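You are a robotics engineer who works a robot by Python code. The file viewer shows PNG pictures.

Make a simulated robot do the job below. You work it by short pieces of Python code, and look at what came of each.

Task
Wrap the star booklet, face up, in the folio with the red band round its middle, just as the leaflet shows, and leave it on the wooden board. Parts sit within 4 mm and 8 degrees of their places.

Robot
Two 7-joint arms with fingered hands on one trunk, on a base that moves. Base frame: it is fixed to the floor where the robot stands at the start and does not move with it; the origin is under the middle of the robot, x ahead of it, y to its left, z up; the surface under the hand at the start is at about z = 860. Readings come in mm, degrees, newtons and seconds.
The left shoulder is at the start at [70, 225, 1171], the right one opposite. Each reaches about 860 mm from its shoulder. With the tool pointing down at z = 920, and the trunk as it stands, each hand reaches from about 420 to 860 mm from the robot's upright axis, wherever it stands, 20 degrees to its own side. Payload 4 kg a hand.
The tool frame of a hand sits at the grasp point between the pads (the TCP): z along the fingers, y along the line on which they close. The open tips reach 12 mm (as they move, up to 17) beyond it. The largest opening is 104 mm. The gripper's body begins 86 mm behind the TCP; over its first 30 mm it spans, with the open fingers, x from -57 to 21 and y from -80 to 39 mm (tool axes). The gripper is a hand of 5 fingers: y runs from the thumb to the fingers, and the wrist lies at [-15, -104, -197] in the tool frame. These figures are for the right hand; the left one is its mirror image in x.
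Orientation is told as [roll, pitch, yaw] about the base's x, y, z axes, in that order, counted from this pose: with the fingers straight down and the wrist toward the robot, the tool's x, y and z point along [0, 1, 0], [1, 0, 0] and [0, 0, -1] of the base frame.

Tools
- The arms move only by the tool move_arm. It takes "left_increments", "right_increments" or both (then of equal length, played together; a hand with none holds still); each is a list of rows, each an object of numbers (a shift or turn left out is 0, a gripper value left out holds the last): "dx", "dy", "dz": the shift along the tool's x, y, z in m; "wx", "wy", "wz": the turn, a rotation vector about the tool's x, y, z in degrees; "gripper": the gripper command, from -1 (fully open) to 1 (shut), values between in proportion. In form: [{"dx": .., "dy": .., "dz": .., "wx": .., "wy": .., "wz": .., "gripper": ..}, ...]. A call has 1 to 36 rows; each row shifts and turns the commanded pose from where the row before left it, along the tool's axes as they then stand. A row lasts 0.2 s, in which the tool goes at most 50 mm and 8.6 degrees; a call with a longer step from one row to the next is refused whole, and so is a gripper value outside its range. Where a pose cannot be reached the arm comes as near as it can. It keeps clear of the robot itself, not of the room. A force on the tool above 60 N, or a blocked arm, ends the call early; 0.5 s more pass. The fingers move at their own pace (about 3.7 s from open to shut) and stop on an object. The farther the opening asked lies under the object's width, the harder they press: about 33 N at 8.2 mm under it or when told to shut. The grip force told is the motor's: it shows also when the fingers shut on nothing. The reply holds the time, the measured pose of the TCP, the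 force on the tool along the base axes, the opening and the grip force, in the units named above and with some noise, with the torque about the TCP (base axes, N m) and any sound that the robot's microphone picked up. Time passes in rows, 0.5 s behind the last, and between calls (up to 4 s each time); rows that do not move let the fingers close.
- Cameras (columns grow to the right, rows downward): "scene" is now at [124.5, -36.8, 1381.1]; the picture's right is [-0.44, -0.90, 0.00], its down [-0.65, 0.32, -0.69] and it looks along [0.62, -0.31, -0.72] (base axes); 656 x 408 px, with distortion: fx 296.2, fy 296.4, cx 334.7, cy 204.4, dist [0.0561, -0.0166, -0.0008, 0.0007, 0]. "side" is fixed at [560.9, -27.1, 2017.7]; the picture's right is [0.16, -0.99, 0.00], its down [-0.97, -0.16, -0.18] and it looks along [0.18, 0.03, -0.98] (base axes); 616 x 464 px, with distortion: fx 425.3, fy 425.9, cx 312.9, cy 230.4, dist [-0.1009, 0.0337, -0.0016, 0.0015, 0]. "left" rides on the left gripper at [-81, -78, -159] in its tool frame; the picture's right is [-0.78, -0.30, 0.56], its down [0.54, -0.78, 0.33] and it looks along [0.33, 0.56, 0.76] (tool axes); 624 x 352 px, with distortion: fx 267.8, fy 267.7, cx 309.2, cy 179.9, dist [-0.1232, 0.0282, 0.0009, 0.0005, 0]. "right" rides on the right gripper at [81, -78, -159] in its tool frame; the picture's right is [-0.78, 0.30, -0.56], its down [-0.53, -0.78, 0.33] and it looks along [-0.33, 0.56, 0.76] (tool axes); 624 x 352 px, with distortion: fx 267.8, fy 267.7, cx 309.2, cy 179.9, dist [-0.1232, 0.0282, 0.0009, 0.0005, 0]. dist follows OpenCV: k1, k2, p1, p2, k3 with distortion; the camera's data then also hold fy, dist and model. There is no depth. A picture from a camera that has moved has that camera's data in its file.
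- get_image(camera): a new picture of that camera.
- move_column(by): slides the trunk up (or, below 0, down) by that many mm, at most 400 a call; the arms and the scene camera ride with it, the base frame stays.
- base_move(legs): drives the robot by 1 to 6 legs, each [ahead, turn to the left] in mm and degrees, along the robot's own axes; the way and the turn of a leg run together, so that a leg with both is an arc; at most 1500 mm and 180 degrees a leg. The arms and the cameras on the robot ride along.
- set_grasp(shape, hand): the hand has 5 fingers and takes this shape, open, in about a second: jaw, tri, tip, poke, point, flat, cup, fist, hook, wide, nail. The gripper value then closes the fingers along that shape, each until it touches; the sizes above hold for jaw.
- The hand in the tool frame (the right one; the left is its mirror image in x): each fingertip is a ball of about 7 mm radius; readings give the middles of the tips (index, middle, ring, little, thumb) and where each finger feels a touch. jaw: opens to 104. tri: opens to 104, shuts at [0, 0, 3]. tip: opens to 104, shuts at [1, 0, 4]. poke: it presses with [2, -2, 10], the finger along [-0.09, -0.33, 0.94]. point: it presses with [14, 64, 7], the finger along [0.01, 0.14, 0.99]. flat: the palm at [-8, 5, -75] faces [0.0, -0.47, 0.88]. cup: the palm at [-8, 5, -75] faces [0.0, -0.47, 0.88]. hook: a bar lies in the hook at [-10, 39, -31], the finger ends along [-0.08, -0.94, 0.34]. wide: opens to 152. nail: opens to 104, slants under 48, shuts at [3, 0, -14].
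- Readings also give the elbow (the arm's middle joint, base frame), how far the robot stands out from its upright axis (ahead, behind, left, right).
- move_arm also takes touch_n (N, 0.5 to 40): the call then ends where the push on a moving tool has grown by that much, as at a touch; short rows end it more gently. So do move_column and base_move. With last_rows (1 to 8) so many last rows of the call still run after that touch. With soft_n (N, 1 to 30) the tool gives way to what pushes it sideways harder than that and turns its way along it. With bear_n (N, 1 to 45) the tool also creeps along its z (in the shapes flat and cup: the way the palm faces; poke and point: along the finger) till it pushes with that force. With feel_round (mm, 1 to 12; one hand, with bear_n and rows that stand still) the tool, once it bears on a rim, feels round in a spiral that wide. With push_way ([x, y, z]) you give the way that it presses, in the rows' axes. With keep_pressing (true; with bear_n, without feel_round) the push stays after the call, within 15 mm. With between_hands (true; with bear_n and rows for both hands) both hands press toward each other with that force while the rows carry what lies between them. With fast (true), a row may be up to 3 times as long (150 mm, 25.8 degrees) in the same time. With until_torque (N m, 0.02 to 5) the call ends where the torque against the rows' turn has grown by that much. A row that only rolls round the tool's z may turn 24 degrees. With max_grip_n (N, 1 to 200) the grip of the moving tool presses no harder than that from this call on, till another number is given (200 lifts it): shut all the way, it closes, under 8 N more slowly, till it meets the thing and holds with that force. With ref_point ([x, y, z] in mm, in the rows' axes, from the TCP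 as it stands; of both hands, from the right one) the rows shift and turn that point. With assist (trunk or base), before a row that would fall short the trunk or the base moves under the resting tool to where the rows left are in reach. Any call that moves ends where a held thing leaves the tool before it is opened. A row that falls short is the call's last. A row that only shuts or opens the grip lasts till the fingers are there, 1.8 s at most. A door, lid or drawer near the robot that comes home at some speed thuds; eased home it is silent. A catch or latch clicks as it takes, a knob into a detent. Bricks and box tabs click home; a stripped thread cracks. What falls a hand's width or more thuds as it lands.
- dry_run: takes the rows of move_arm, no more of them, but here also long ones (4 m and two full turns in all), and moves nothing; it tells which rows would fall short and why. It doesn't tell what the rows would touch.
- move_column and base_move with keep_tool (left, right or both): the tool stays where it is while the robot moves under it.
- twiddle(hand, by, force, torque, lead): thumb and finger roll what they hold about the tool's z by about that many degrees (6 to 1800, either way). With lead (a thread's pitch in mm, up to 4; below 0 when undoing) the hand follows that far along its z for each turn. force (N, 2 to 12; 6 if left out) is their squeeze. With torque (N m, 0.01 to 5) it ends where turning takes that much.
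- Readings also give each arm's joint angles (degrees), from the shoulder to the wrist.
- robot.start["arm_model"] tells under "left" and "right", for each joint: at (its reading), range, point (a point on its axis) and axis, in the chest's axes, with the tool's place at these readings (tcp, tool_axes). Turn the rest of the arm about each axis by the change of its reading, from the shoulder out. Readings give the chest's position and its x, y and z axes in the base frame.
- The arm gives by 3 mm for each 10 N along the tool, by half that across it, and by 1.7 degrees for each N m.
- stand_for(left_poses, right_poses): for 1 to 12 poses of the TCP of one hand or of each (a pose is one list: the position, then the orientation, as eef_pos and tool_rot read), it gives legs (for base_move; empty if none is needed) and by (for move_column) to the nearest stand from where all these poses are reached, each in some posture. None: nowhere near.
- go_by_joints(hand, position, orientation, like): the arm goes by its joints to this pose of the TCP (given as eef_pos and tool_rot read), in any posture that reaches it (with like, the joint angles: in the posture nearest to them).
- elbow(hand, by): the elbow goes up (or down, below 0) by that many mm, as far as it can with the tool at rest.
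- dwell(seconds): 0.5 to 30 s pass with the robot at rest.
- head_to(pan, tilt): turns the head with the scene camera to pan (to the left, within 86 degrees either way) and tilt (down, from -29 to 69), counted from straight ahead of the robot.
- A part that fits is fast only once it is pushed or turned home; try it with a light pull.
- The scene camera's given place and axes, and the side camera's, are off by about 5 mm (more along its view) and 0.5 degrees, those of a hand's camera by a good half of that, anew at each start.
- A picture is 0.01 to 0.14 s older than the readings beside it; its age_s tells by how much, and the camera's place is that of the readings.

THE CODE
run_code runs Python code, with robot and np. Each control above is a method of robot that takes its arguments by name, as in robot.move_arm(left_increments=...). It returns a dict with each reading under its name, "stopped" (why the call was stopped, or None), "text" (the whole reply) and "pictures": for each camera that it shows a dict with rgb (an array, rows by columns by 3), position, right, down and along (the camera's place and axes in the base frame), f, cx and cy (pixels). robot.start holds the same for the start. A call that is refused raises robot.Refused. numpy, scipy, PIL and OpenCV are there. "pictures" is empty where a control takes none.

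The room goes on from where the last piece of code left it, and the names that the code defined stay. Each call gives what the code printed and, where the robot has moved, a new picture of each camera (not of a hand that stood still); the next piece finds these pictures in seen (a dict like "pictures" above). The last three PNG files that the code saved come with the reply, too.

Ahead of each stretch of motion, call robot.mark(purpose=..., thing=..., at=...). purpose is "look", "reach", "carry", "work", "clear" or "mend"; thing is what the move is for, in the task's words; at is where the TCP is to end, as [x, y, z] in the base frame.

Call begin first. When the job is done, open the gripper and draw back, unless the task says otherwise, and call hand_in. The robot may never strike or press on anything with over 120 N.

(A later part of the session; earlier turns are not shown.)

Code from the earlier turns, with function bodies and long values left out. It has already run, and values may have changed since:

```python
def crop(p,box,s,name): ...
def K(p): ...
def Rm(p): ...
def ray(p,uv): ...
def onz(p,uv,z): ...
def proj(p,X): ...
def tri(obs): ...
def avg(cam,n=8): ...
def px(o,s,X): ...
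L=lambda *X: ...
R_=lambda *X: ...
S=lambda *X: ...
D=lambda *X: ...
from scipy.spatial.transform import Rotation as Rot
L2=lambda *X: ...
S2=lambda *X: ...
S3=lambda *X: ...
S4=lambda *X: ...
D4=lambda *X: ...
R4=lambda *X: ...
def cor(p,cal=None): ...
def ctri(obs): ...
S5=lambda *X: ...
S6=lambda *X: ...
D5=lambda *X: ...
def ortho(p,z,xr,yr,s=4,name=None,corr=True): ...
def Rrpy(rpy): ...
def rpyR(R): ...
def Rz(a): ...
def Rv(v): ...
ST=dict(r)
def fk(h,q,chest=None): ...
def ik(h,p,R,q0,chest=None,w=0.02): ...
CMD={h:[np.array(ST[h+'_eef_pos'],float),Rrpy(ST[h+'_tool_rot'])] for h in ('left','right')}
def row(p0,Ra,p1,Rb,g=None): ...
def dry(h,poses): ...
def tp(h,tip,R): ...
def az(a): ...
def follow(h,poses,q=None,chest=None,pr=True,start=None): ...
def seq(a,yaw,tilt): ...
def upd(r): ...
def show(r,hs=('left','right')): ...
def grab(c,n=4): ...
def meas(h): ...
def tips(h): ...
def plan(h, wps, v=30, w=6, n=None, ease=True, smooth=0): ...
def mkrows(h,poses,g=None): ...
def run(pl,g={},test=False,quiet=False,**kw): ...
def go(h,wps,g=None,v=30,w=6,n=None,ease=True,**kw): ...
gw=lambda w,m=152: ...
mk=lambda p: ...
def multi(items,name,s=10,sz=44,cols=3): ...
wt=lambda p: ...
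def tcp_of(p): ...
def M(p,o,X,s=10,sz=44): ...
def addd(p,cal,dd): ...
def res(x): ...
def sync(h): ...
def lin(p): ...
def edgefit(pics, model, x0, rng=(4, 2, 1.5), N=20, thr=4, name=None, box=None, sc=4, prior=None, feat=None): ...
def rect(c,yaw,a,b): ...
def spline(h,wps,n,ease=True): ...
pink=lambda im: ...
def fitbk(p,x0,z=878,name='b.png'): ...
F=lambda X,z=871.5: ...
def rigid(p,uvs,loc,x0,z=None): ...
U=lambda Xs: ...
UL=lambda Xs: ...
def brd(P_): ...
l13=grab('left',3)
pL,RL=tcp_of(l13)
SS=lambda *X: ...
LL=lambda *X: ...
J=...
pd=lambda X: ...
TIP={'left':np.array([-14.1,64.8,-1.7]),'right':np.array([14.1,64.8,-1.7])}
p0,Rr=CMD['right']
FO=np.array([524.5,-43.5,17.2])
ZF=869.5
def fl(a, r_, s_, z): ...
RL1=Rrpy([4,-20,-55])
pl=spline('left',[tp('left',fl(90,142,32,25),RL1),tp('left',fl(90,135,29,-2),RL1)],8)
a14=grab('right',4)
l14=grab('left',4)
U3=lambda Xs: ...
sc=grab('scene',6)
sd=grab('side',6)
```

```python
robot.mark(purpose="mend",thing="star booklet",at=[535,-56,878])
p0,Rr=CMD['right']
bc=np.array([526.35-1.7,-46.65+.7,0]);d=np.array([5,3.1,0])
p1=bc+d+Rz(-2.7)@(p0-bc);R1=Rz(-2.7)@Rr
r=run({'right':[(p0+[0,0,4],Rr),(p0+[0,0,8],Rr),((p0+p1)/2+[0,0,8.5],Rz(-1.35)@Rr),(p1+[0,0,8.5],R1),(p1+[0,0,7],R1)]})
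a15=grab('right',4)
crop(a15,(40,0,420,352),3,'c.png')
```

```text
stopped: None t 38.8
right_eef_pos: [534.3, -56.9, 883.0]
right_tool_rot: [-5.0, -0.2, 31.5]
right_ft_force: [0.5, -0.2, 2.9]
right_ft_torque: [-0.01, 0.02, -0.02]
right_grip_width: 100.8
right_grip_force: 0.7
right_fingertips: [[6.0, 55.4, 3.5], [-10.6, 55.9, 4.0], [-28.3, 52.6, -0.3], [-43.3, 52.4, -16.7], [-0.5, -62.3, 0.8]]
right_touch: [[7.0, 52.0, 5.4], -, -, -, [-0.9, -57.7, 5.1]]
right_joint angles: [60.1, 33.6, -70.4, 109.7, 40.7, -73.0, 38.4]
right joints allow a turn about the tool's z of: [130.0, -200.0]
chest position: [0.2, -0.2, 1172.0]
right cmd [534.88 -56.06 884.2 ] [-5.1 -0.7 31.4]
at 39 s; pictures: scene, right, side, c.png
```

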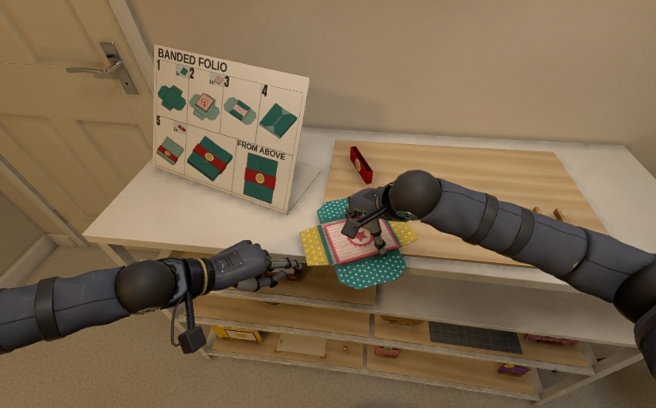

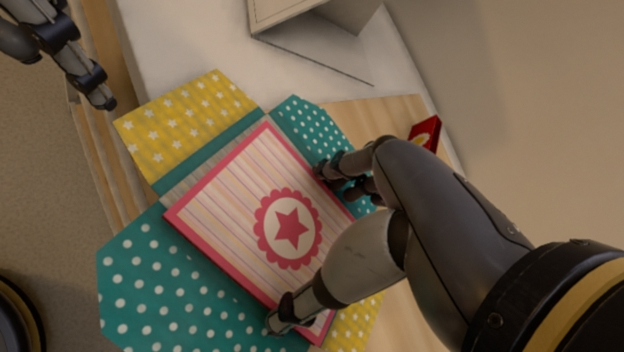

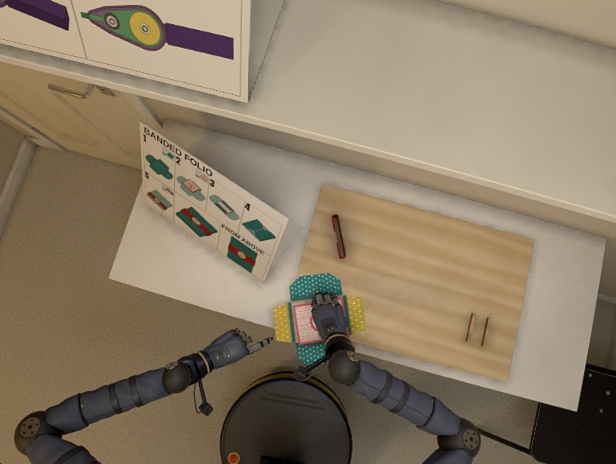

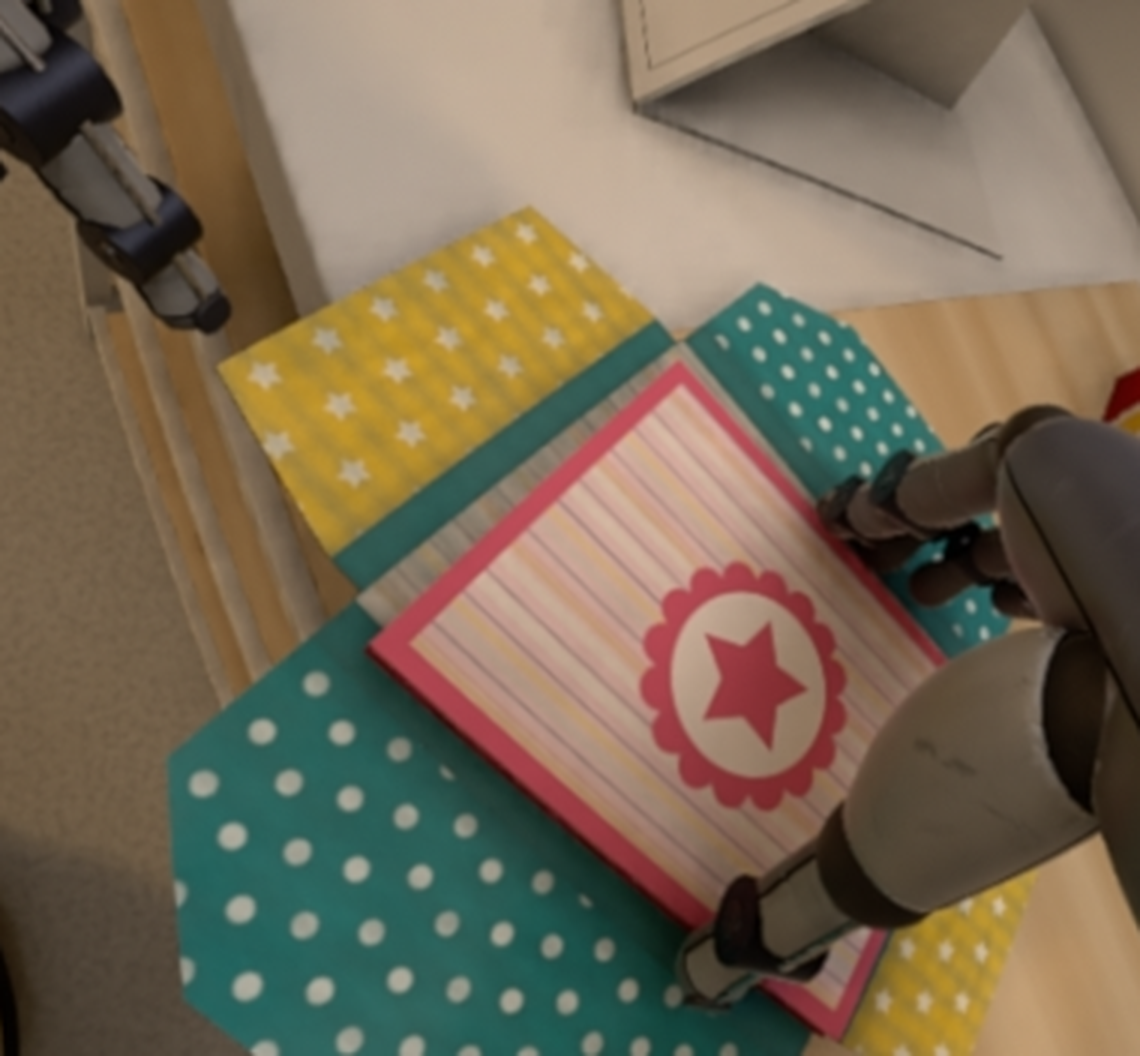

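```python
print(tcp_of(a15)[0])
f15=rigid(a15,U3([(682,339),(353,600),(531,204),(216,366),(761,281),(168,761)]),[(54.5,70,0),(-54.5,70,0),(43.3,120.3,0),(-43.3,120.3,0),(95,70,0),(-95,70,0)],[535,-40,15,872]);print(f15)
b15=rigid(a15,U3([(680,358),(370,647),(838,1043)]),[(52,66.5,0),(-52,66.5,0),(-52,-66.5,0)],[535,-40,15,880]);print(b15)
print(Rz(-f15[0][2])@np.append(b15[0][:2]-f15[0][:2],0))
```

```text
[534.77 -57.42 883.84]
(array([530.52, -44.3 ,  16.67, 874.5 ]), np.float64(1.0))
(array([525.81, -48.36,  19.06, 880.46]), np.float64(0.2))
[-5.68 -2.54  0.  ]
at 39 s; pictures: none, as the robot has not moved
```

```python
robot.mark(purpose="mend",thing="star booklet",at=[530,-41,879])
RG=Rrpy([-5,0,19]);pg=np.array([526,-45,877.5])
p0,Rr=CMD['right']
ps=[(p0+[0,0,2],Rr),(p0+[0,0,6],Rr)]
CMD0=CMD['right'];CMD['right']=list(ps[-1])
ps+=spline('right',[(pg+[0,0,12],RG)],4)+[(pg+[0,0,8],RG),(pg+[0,0,3],RG),(pg,RG)]
CMD['right']=CMD0
r=run({'right':ps+[(pg,RG)]*5},{'right':[gw(116)]*len(ps)+[gw(85)]*5},max_grip_n=5)
print(tips('right'))
a16=grab('right',4)
crop(a16,(40,0,420,352),3,'c.png')
```

```text
stopped: None t 42.8
right_eef_pos: [528.0, -44.4, 878.5]
right_tool_rot: [-5.1, -0.6, 19.2]
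right_ft_force: [1.9, 0.7, 8.8]
right_mean force: [0.49, 0.58, 8.93]
right_ft_torque: [0.13, -0.46, 0.03]
right_grip_width: 100.7
right_grip_force: 5.3
right_fingertips: [[6.3, 55.2, 4.1], [-11.1, 56.4, 2.8], [-27.8, 53.6, -0.3], [-42.8, 47.8, -15.1], [0.0, -60.5, 1.1]]
right_touch: [[5.3, 49.8, 3.2], [-8.0, 56.8, 10.7], -, -, [-0.3, -55.6, 2.2]]
right_joint angles: [58.7, 28.8, -70.9, 110.6, 32.0, -83.0, 52.4]
right joints allow a turn about the tool's z of: [120.0, -210.0]
chest position: [-0.3, -0.0, 1172.0]
right cmd [526.  -45.  877.5] [-5.  0. 19.]
[[578.23 -20.65 874.43]
 [585.   -36.52 877.29]
 [587.69 -52.91 881.83]
 [586.53 -67.74 897.84]
 [470.91 -64.38 876.77]]
at 43 s; pictures: scene, right, side, c.png
```

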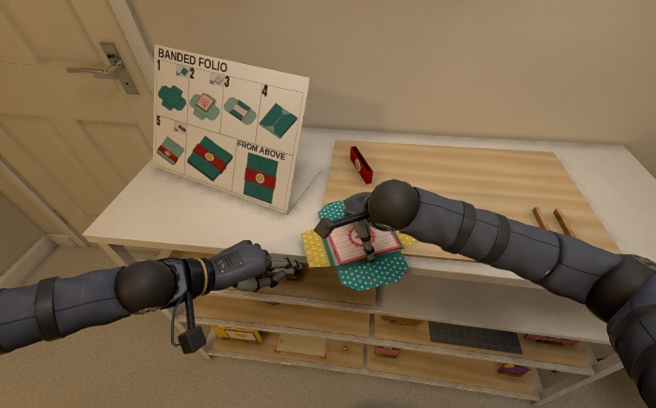

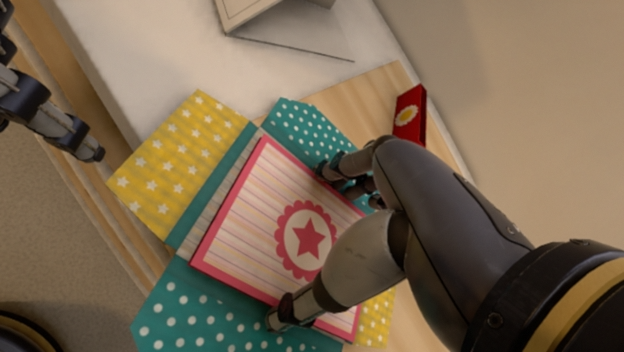

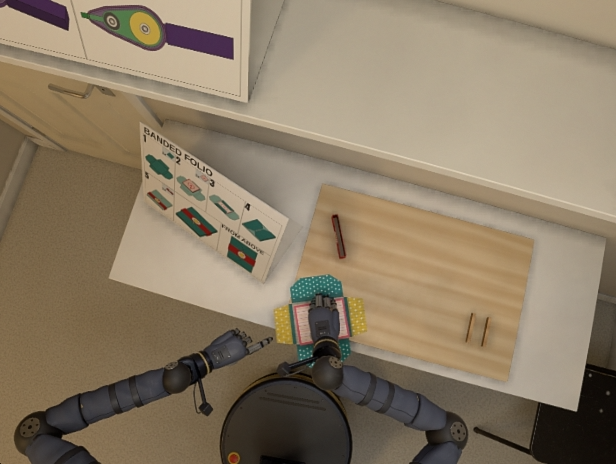

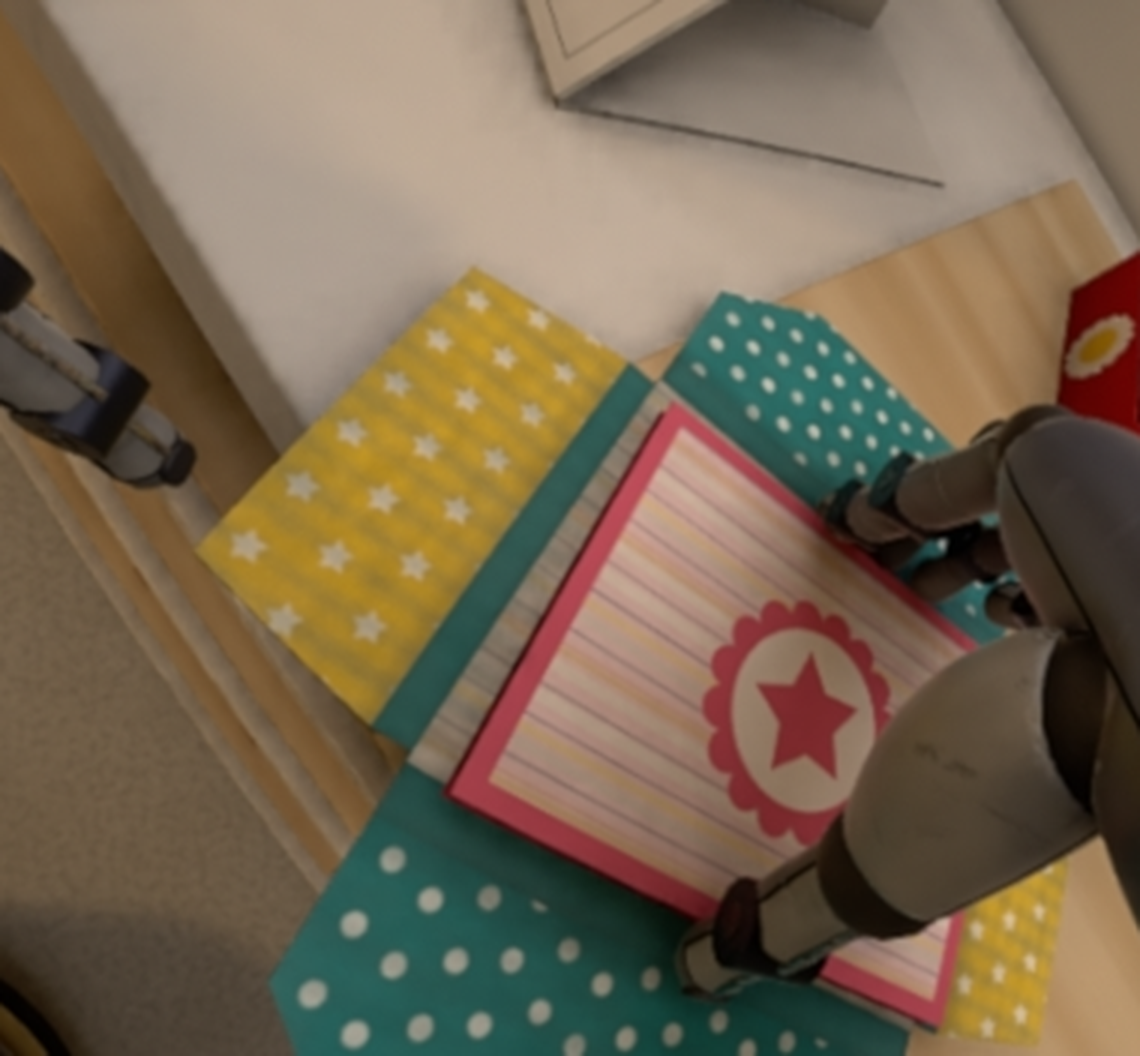

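```python
print(tcp_of(a16)[0])
FL_=[(54.5,70,0),(-54.5,70,0),(-54.5,-70,0),(43.3,120.3,0),(-43.3,120.3,0),(95,70,0),(-95,70,0),(-43.3,-120.3,0)]
f16=rigid(a16,U3([(659,377),(406,762),(907,1027),(474,264),(196,552),(723,290),(269,985),(1038,1046)]),FL_,[535,-40,15,872]);print(f16)
BK_=[(52,66.5,0),(-52,66.5,0),(-52,-66.5,0)]
b16=rigid(a16,U3([(673,400),(447,794),(945,1028)]),BK_,[535,-40,15,880]);print(b16)
b16=rigid(a16,U3([(673,400),(447,794),(945,1028)]),BK_,[535,-40,15],z=f16[0][3]+7.3);print(b16)
print(fitbk(a16,b16[0],z=f16[0][3]+7.3))
print(Rz(-f16[0][2])@np.append(b16[0][:2]-f16[0][:2],0))
```

```text
[528.17 -45.47 881.45]
(array([526.84, -46.27,  16.63, 874.17]), np.float64(2.12))
(array([524.71, -49.72,  18.83, 882.05]), np.float64(1.15))
(array([524.9 , -49.86,  18.82]), np.float64(1.53))
(array([525.39, -50.58,  18.62]), 0.11, 86)
[-2.89 -2.89  0.  ]
at 43 s; pictures: b.png
```

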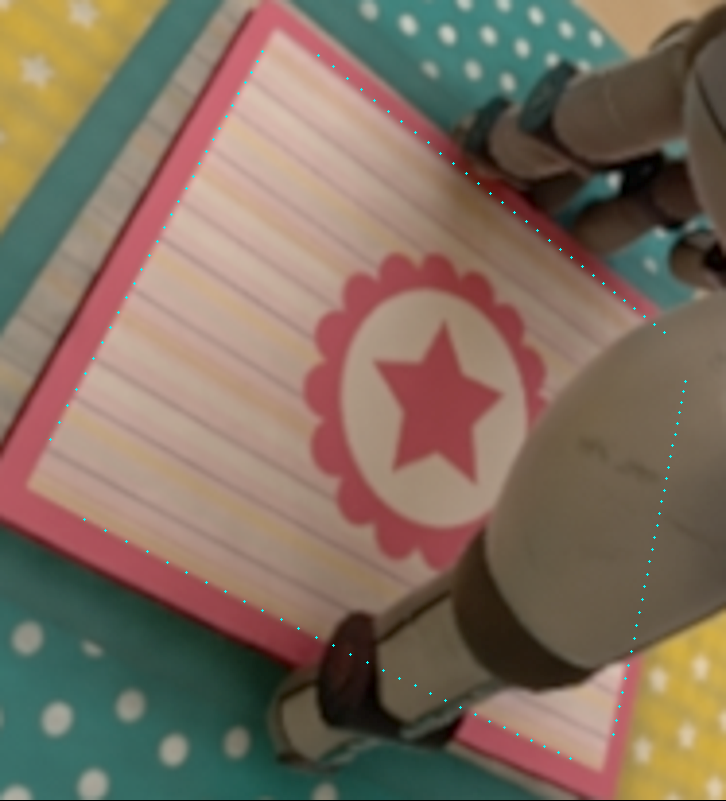

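```python
p1=pg+[3.1,3.9,0];R1=Rrpy([-5,0,17.0])
ps=[(pg+[0,0,2.5],RG),(pg+[0,0,6],RG),((pg+p1)/2+[0,0,7],Rrpy([-5,0,18])),(p1+[0,0,7],R1),(p1+[0,0,6],R1),(p1+[0,0,3.5],R1),(p1+[0,0,1.2],R1)]
r=run({'right':ps})
a17=grab('right',4)
crop(a17,(40,0,420,352),3,'c.png')
```

```text
stopped: None t 44.4
right_eef_pos: [529.9, -42.2, 881.7]
right_tool_rot: [-5.0, -0.3, 17.3]
right_ft_force: [-2.6, -1.8, 9.4]
right_ft_torque: [0.11, -0.52, -0.01]
right_grip_width: 99.5
right_grip_force: 5.0
right_fingertips: [[5.6, 53.1, 3.6], [-12.4, 53.1, 3.4], [-28.0, 52.2, -0.5], [-42.8, 47.8, -15.1], [-1.3, -62.2, 1.0]]
right_touch: [[6.2, 48.5, 3.6], [-7.2, 54.8, 11.5], -, -, [-1.0, -56.1, 2.6]]
right_joint angles: [58.8, 27.5, -70.6, 109.7, 31.7, -84.6, 53.8]
right joints allow a turn about the tool's z of: [120.0, -210.0]
chest position: [-0.7, -0.1, 1171.5]
right cmd [529.1 -41.1 878.7] [-5.  0. 17.]
at 44 s; pictures: scene, right, side, c.png
```

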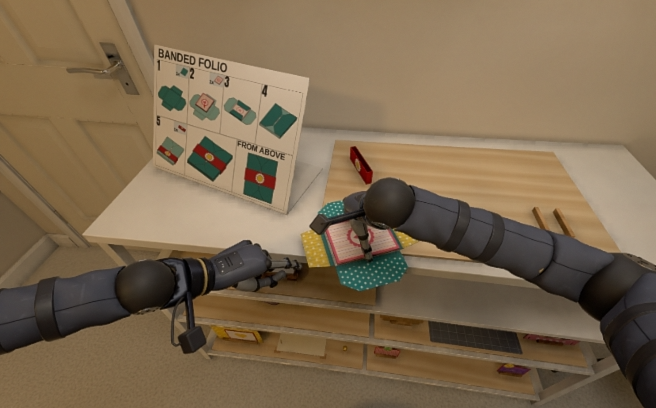

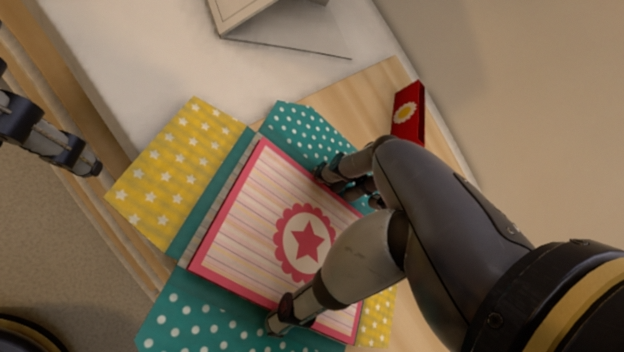

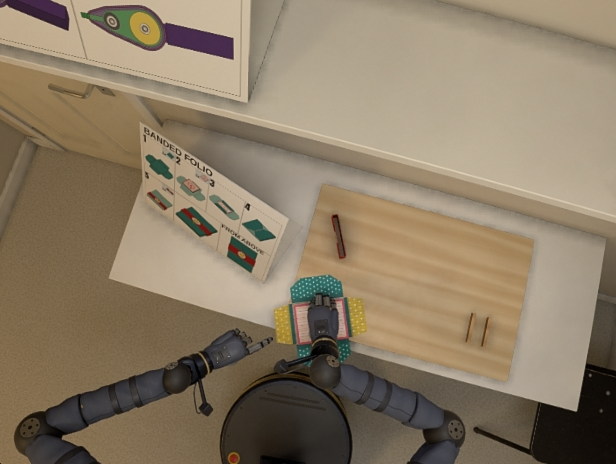

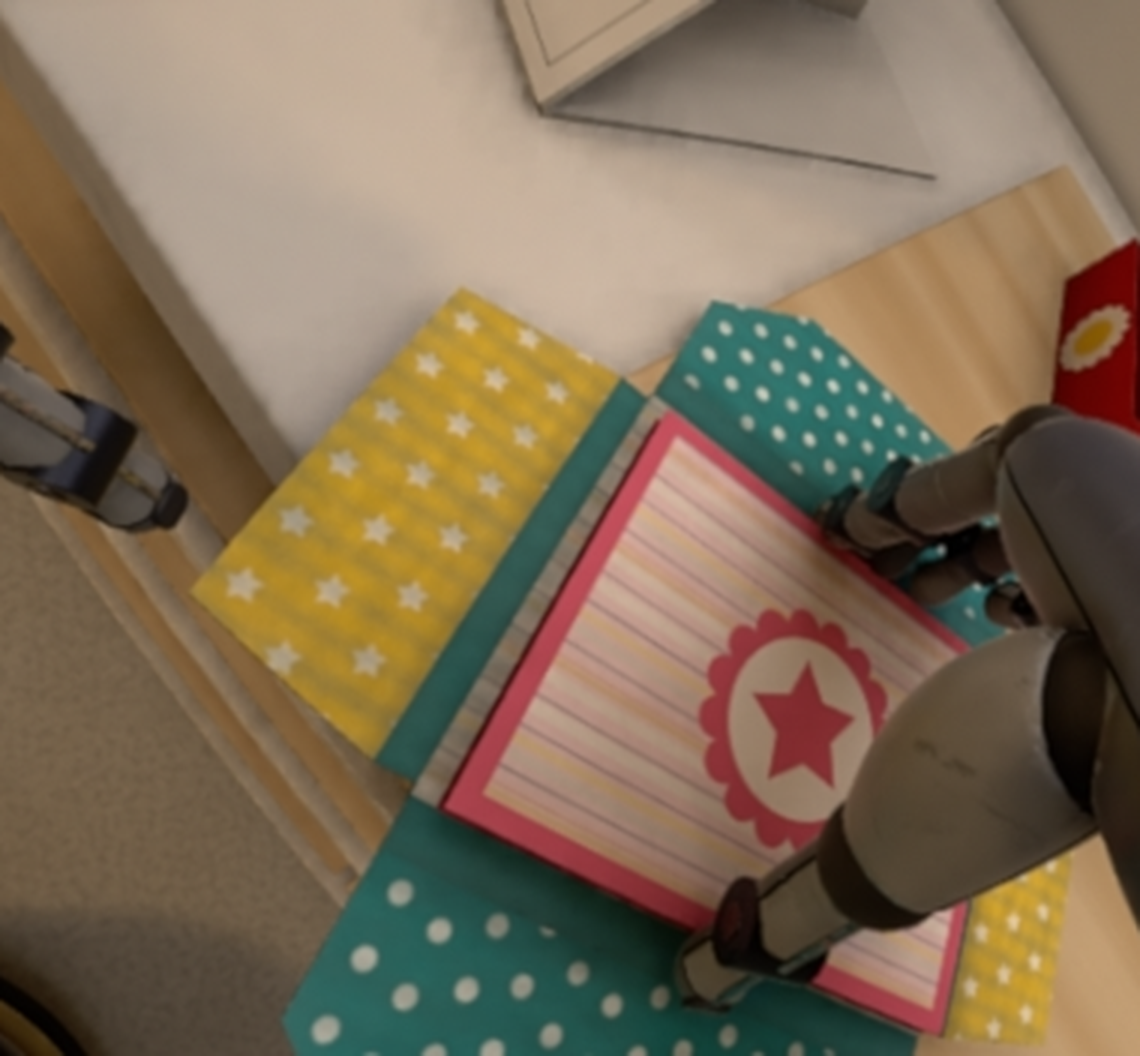

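```python
print(tcp_of(a17)[0])
f17=rigid(a17,U3([(653,392),(409,793),(916,1036),(461,287),(190,595),(712,299),(282,1020),(1048,1046)]),FL_,[535,-40,15,872]);print(f17)
f17b=rigid(a17,U3([(653,392),(409,793),(916,1036)]),FL_[:3],[535,-40,15,872]);print(f17b)
b17=rigid(a17,U3([(669,409),(442,808),(941,1036)]),BK_,[535,-40,15,880]);print(b17)
print(fitbk(a17,b17[0][:3],z=f17[0][3]+7.3))
print(Rz(-f17[0][2])@np.append(b17[0][:2]-f17[0][:2],0))
l17=grab('left',4);crop(l17,(230,0,400,170),6,'a.png')
```

```text
[528.8  -43.68 881.52]
(array([525.65, -47.35,  16.37, 873.42]), np.float64(1.7))
(array([525.7 , -47.14,  16.22, 872.71]), np.float64(0.55))
(array([523.47, -49.03,  17.06, 880.88]), np.float64(0.98))
(array([524.06, -49.72,  16.89]), 0.13, 87)
[-2.57 -1.    0.  ]
at 44 s; pictures: b.png, a.png
```

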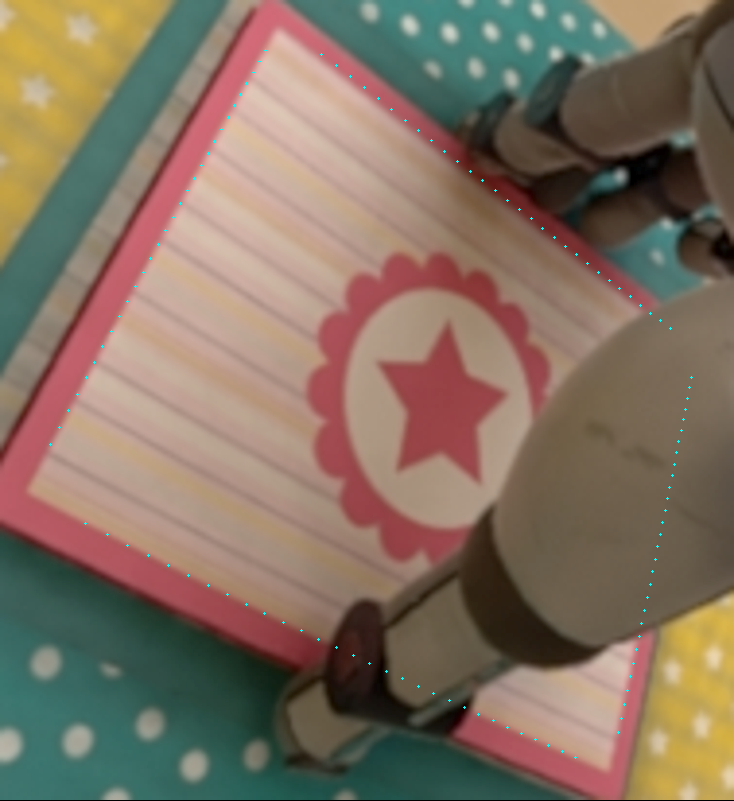

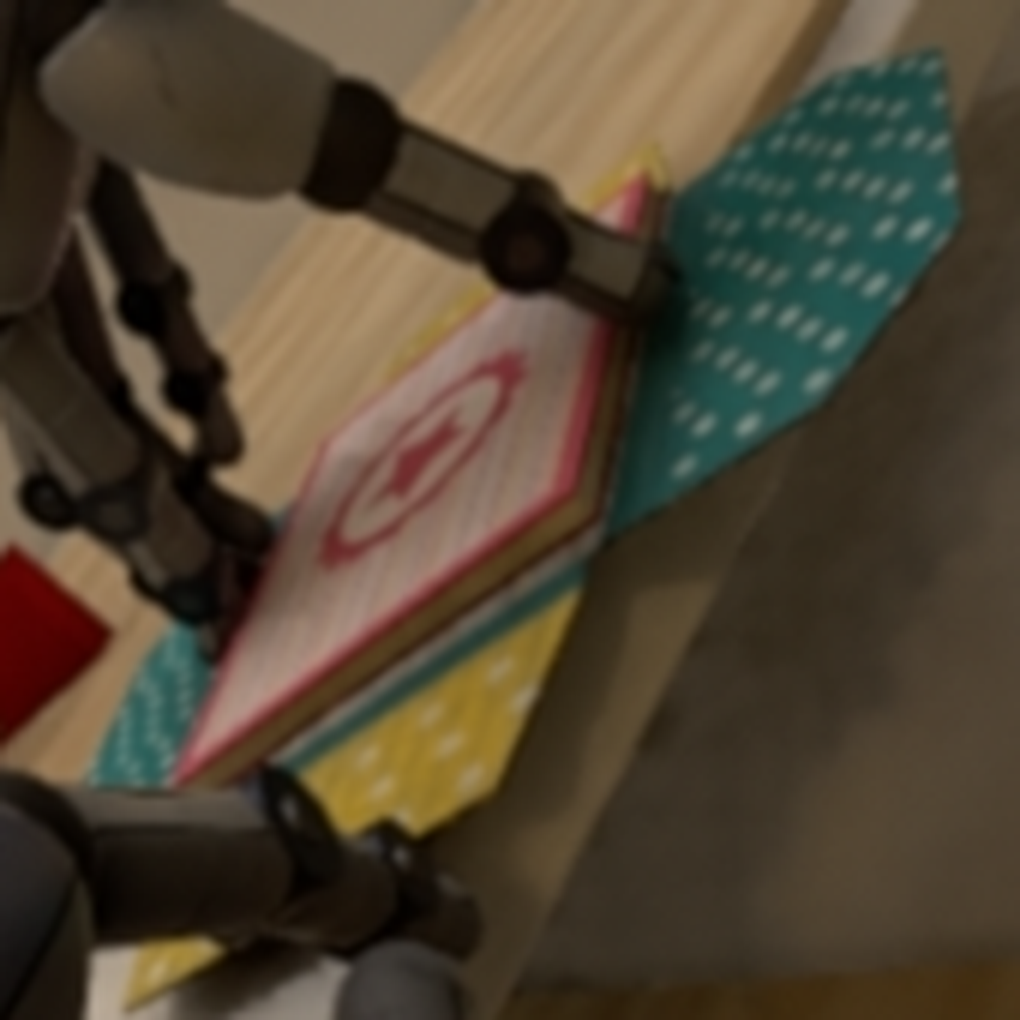

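```python
p0,R0_=CMD['right'];p1=p0+[2.0,1.0,0];R1=Rrpy([-5,0,16.5])
ps=[(p0+[0,0,3],R0_),(p0+[0,0,5.5],R0_),(p1+[0,0,5.5],R1),(p1+[0,0,5],R1),(p1+[0,0,3],R1),(p1+[0,0,1.2],R1)]
r=run({'right':ps})
a18=grab('right',4)
crop(a18,(40,0,420,352),3,'c.png')
```

```text
stopped: None t 45.7
right_eef_pos: [531.2, -40.0, 881.2]
right_tool_rot: [-5.1, -0.3, 16.6]
right_ft_force: [-1.9, -0.1, 8.0]
right_ft_torque: [0.08, -0.44, -0.05]
right_grip_width: 99.8
right_grip_force: 5.2
right_fingertips: [[5.6, 53.1, 3.6], [-12.2, 52.4, 4.3], [-28.0, 52.2, -0.5], [-42.8, 47.8, -15.1], [-0.5, -62.2, 1.5]]
right_touch: [[5.9, 47.5, 4.2], [-8.7, 53.7, 11.6], -, -, [-0.1, -57.3, 2.4]]
right_joint angles: [58.8, 27.0, -70.5, 109.2, 31.4, -85.1, 54.1]
right joints allow a turn about the tool's z of: [120.0, -210.0]
chest position: [-0.4, 0.1, 1171.4]
right cmd [531.1 -40.1 879.9] [-5.   0.  16.5]
at 46 s; pictures: scene, side, c.png
```

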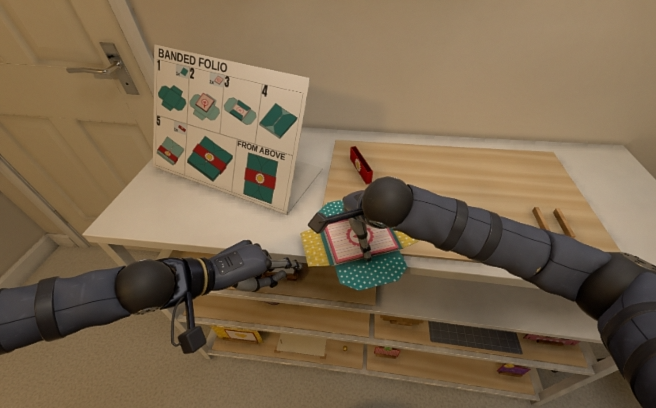

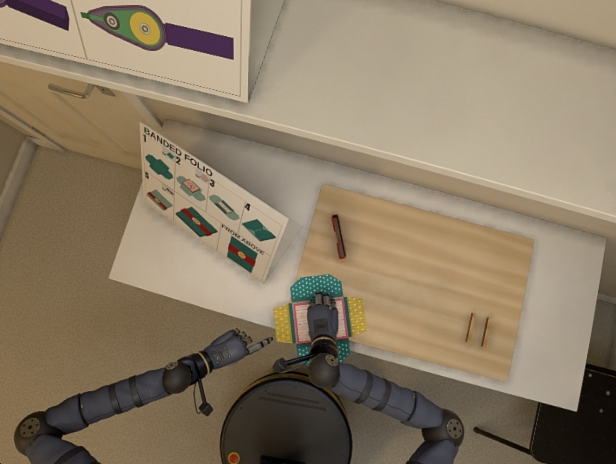

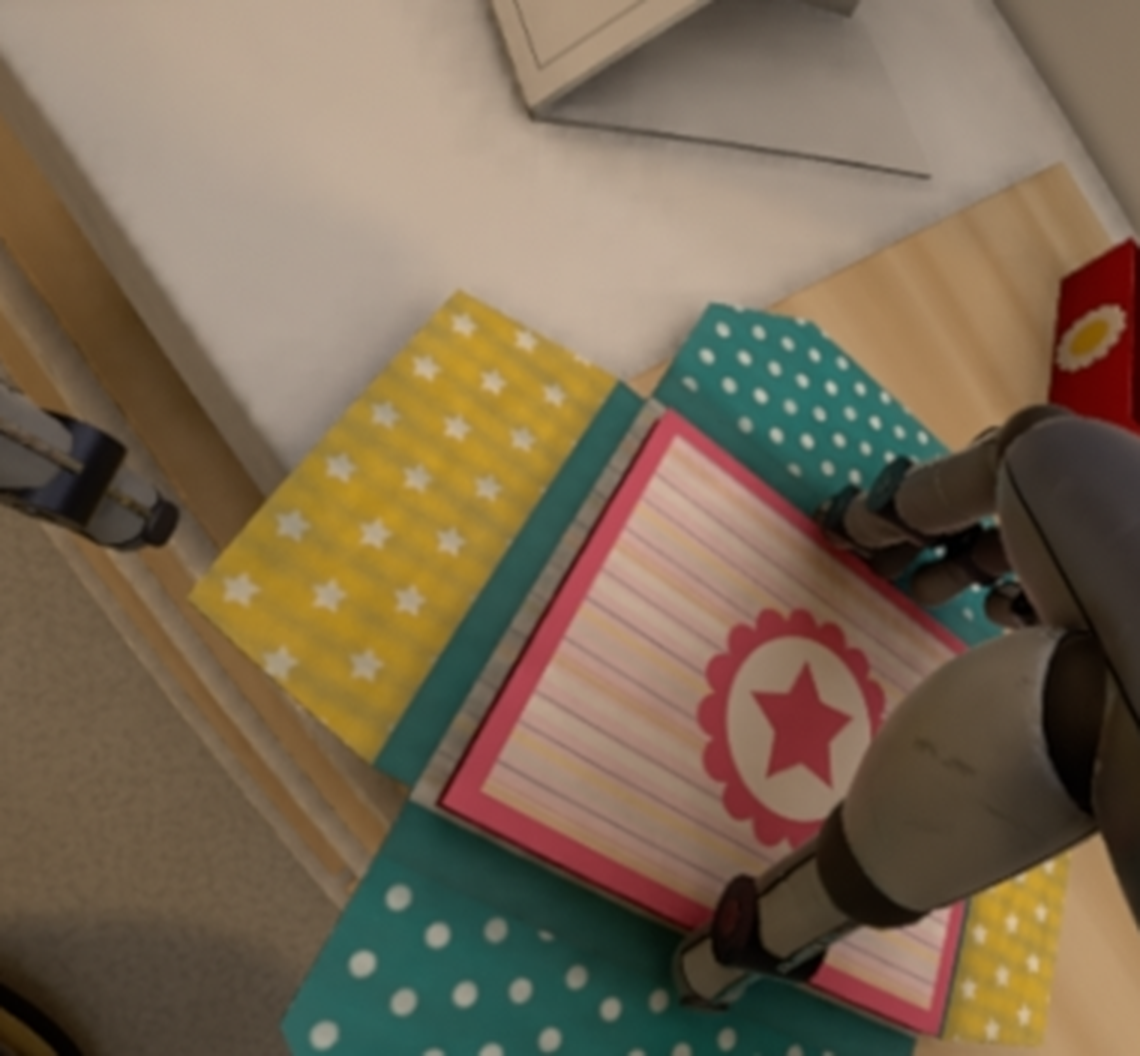

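```python
f18=rigid(a18,U3([(651,395),(407,799),(914,1038),(458,289),(187,598),(710,302),(279,1027),(1047,1047)]),FL_,[535,-40,15,872]);print(f18)
print(rigid(a18,U3([(669,408),(440,806),(940,1037)]),BK_,[535,-40,15,880]))
l18=grab('left',4);crop(l18,(230,0,400,190),6,'a.png')
pL,RL=tcp_of(l18);print(pL,rpyR(RL),ST['left_eef_pos'],pL+RL@np.array(ST['left_fingertips'][0]),tips('left')[0])
```

```text
(array([528.12, -45.39,  15.94, 873.54]), np.float64(1.89))
(array([526.46, -46.51,  16.35, 881.49]), np.float64(1.11))
[436.3  136.81 846.32] [  3.44 -19.86 -54.76] [433.0, 135.1, 846.7] [459.92  80.19 867.19] [456.37  78.39 867.6 ]
at 46 s; pictures: a.png
```

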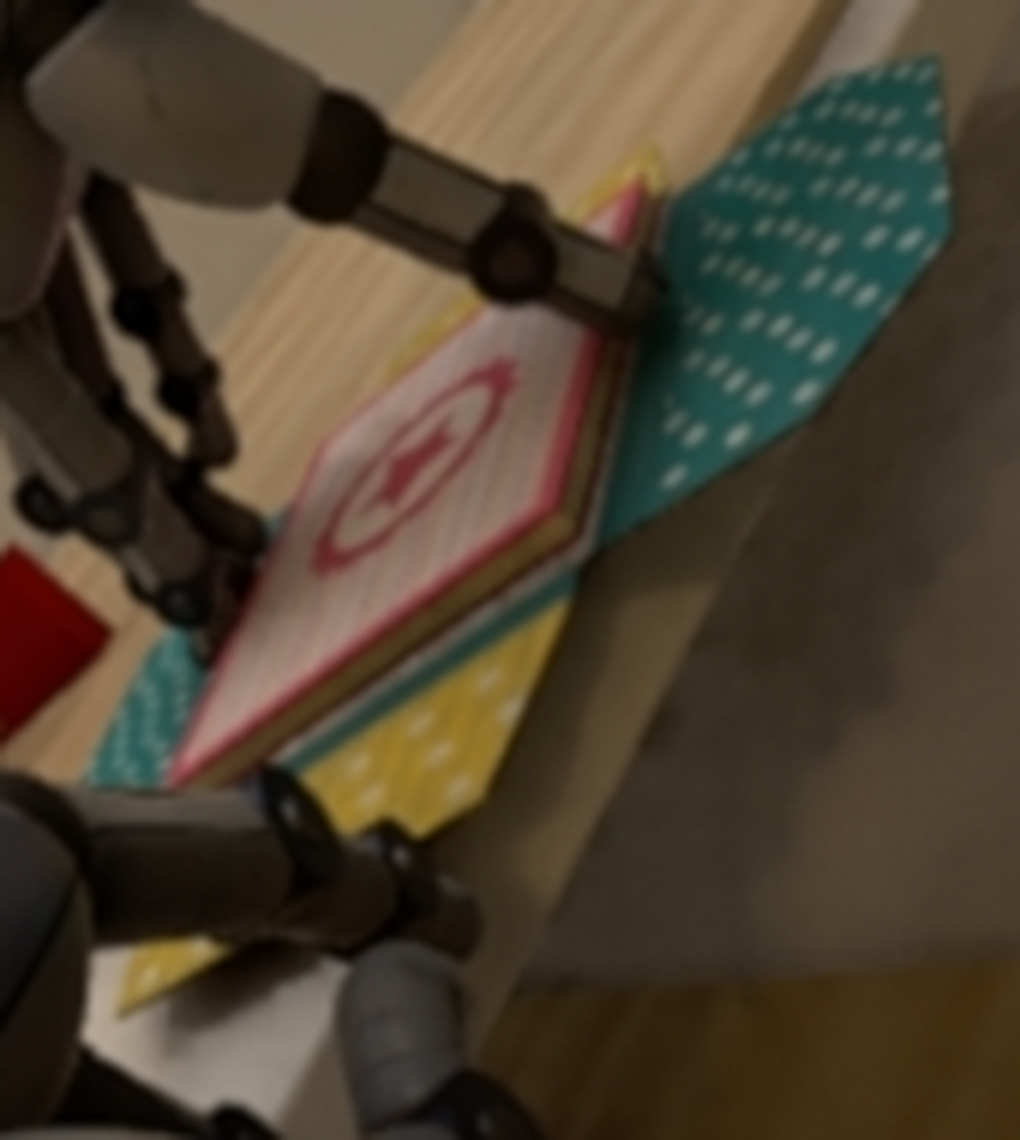

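```python
UL=lambda Xs:[px((230,0),6,X) for X in Xs]
g18=rigid(l18,UL([(594,552),(481,802),(116,1018),(814,417),(954,222),(939,53)]),[(-54.5,70,0),(-43.3,120.3,0),(43.3,120.3,0),(-95,70,0),(-119,41,0),(-119,-41,0)],[528,-45,16,872]);print(g18)
def infl(P_,f,a=90): 
    d=np.array(P_)-[f[0],f[1],f[3]];return np.array([d@az(f[2]+a),d@az(f[2]+a+90),d[2]])
tipL=pL+RL@np.array(ST['left_fingertips'][0])
print('left cam',infl(tipL,g18[0]),proj(cor(l18),tipL),px((230,0),6,(432,915)))
for z in (866,869,872): print('right cam',infl(onz(cor(a18),px((40,0),3,(125,508)),z),f18[0]))
for X in [(337,960),(277,1115)]: print('edge',infl(onz(cor(l18),px((230,0),6,X),g18[0][3]-7),g18[0]))
for X in [(290,470),(0,20)]: print('edge',infl(onz(cor(a18),px((40,0),3,X),f18[0][3]-7),f18[0]))
print(infl(tips('left')[0],[528,-45,16,870]))
```

```text
(array([528.07, -39.91,  16.29, 871.92]), np.float64(0.97))
left cam [134.39  31.73  -4.72] [[300.95 153.78]] [301.5 152. ]
right cam [138.84  34.15  -7.54]
right cam [138.13  34.89  -4.54]
right cam [137.42  35.63  -1.54]
edge [126.94   7.9   -7.  ]
edge [155.54   4.92  -7.  ]
edge [121.88  11.28  -7.  ]
edge [218.08 -31.73  -7.  ]
[138.35  34.84  -2.4 ]
at 46 s; pictures: none, as the robot has not moved
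```

```python
def ctip(h): return CMD[h][0]+CMD[h][1]@TIP[h]
o=ctip('left')-(136*az(106.1)+33*az(196.1)+[0,0,-4.5]);FO=np.array([o[0],o[1],16.1]);ZF=o[2];print(FO,ZF)
robot.mark(purpose="work",thing="folio's left small flap",at=[float(a) for a in tp('left',fl(90,48,-10,16),RL1)[0]])
path=[(133,32,-10),(127,30,-16),(121,29,-17.5),(121,29,-12),(120.5,28,-6),(119.5,27,1),(116.5,25,8),(112.5,22,15),(107,19,21),(100,15,26),(92,11,29),(83,7,31)]
pl=[tp('left',fl(90,*a),RL1) for a in path]
if run({'left':pl},test=True): r=run({'left':pl},touch_n=6)
a19=grab('right',3);l19=grab('left',3)
crop(a19,(40,0,420,352),3,'c.png');crop(l19,(230,60,430,260),5,'a.png')
```

```text
[526.3  -44.63  16.1 ] 871.9999999999999
every row is in reach
stopped: None t 50.0
left_eef_pos: [473.8, 90.4, 881.7]
left_tool_rot: [3.5, -19.9, -55.0]
left_ft_force: [-0.1, 1.2, -0.8]
left_ft_torque: [-0.01, -0.02, 0.0]
left_grip_width: 96.3
left_grip_force: 0.1
left_fingertips: [[-14.4, 62.4, -0.6], [9.3, -6.9, -57.4], [24.7, -10.6, -63.0], [37.0, -9.0, -66.8], [-17.7, 30.5, -27.5]]
left_touch: [[-19.4, 67.7, -2.6], -, -, -, -]
left_joint angles: [60.8, 58.9, -84.0, 122.9, 43.0, -28.0, 24.8]
left joints allow a turn about the tool's z of: [10.0, -100.0]
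chest position: [-0.4, -0.0, 1171.3]
left cmd [473.39  90.99 880.17] [  4. -20. -55.]
at 50 s; pictures: scene, left, side, c.png, a.png
```

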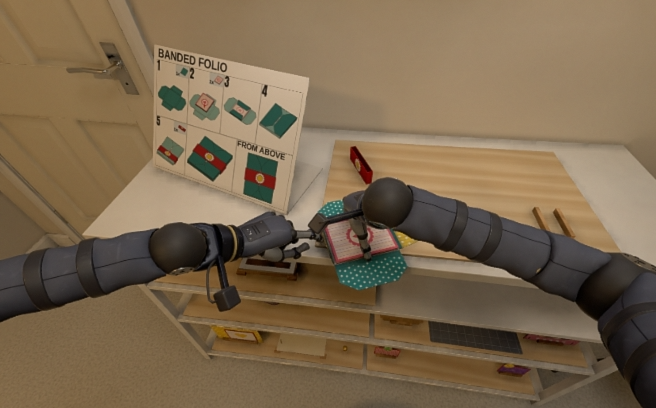

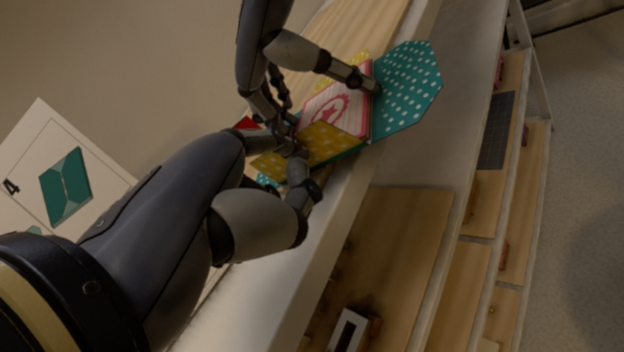

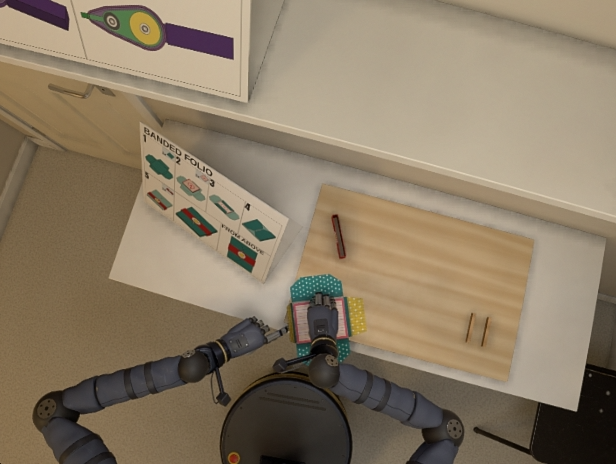

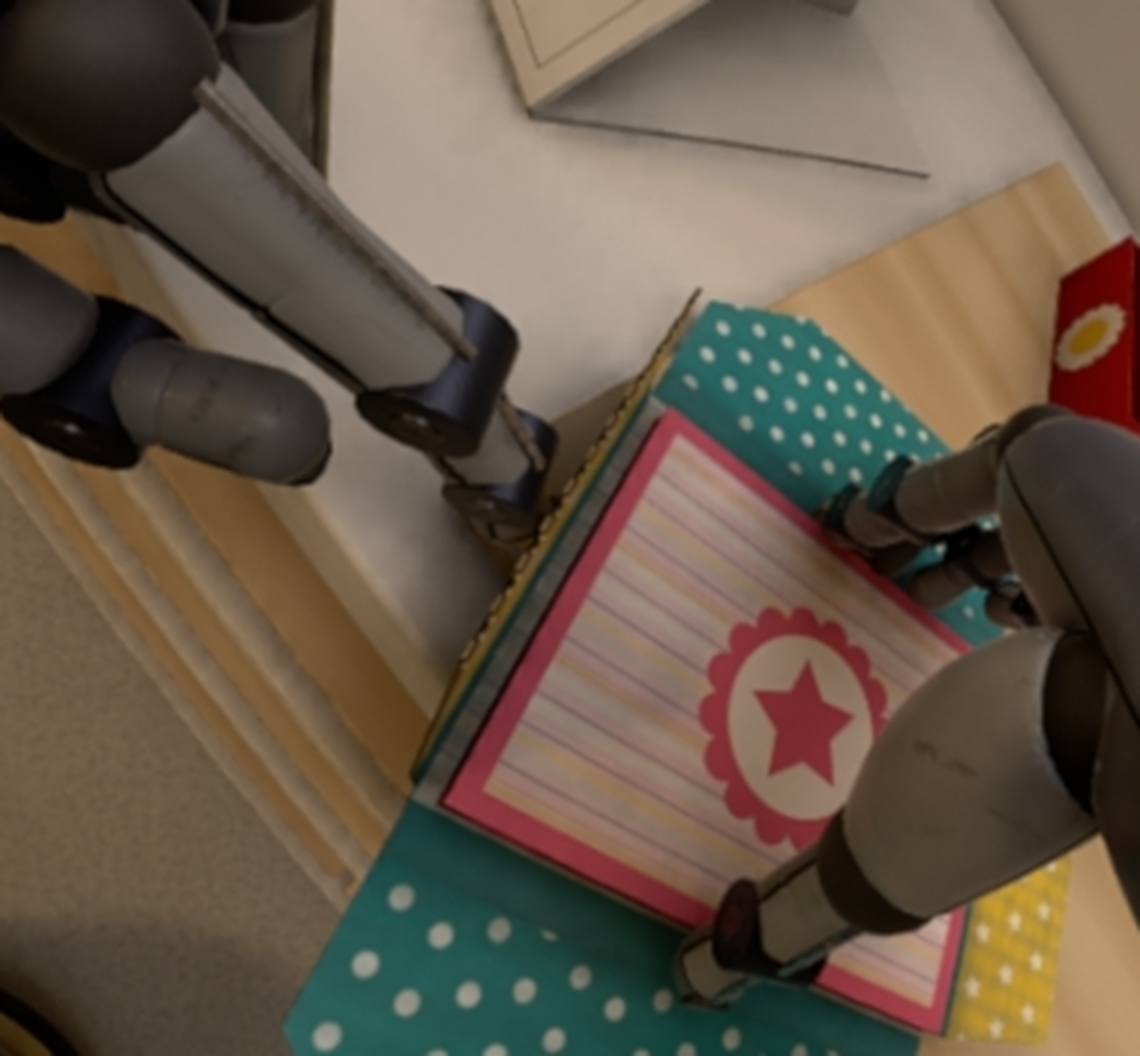

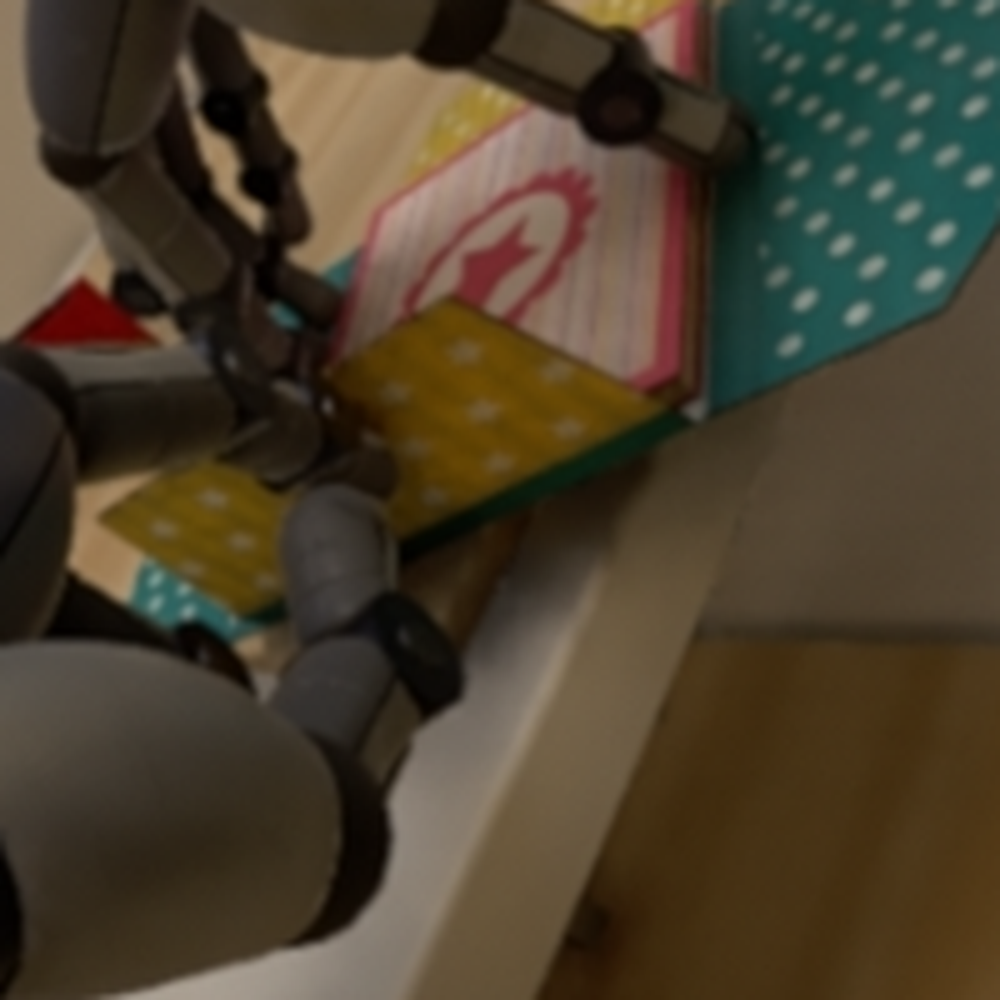

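```python
path=[(74,3,33.5),(65,-1,33.4),(57,-5,30.1),(50.5,-8,24.2),(47.5,-10,19),(46.5,-10,16),(46.3,-10,14),(46.3,-10,12),(46.3,-10,10)]
RL2=Rrpy([2,-14,-55])
def mixR(Ra,Rb,t): return Ra@Rot.from_rotvec(Rot.from_matrix(Ra.T@Rb).as_rotvec()*t).as_matrix()
pl=[tp('left',fl(90,*a),mixR(RL1,RL2,min(1,(i+1)/4))) for i,a in enumerate(path)]
if run({'left':pl},test=True): r=run({'left':pl},touch_n=4)
print(infl(tips('left')[0],[*FO,ZF]))
a20=grab('right',3);l20=grab('left',3)
crop(a20,(40,0,420,352),3,'c.png');crop(l20,(230,60,430,260),5,'a.png')
```

```text
every row is in reach
stopped: None t 53.0
left_eef_pos: [500.5, 62.2, 867.6]
left_tool_rot: [2.0, -14.1, -54.7]
left_ft_force: [0.4, -0.5, 2.8]
left_ft_torque: [-0.14, -0.06, 0.01]
left_grip_width: 0.2
left_grip_force: 0.0
left_fingertips: [[-13.8, 64.0, -1.1], [9.3, -6.9, -57.4], [24.7, -10.6, -63.0], [37.0, -9.0, -66.8], [-17.7, 30.5, -27.5]]
left_touch: [[-13.8, 61.6, 4.3], -, -, -, -]
left_joint angles: [65.4, 49.3, -86.1, 114.8, 50.5, -34.4, 21.8]
left joints allow a turn about the tool's z of: [10.0, -100.0]
chest position: [-0.5, -0.1, 1171.4]
left cmd [498.76  62.01 865.15] [  2. -14. -55.]
[ 46.77 -12.14  11.79]
at 53 s; pictures: scene, left, side, c.png, a.png
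```

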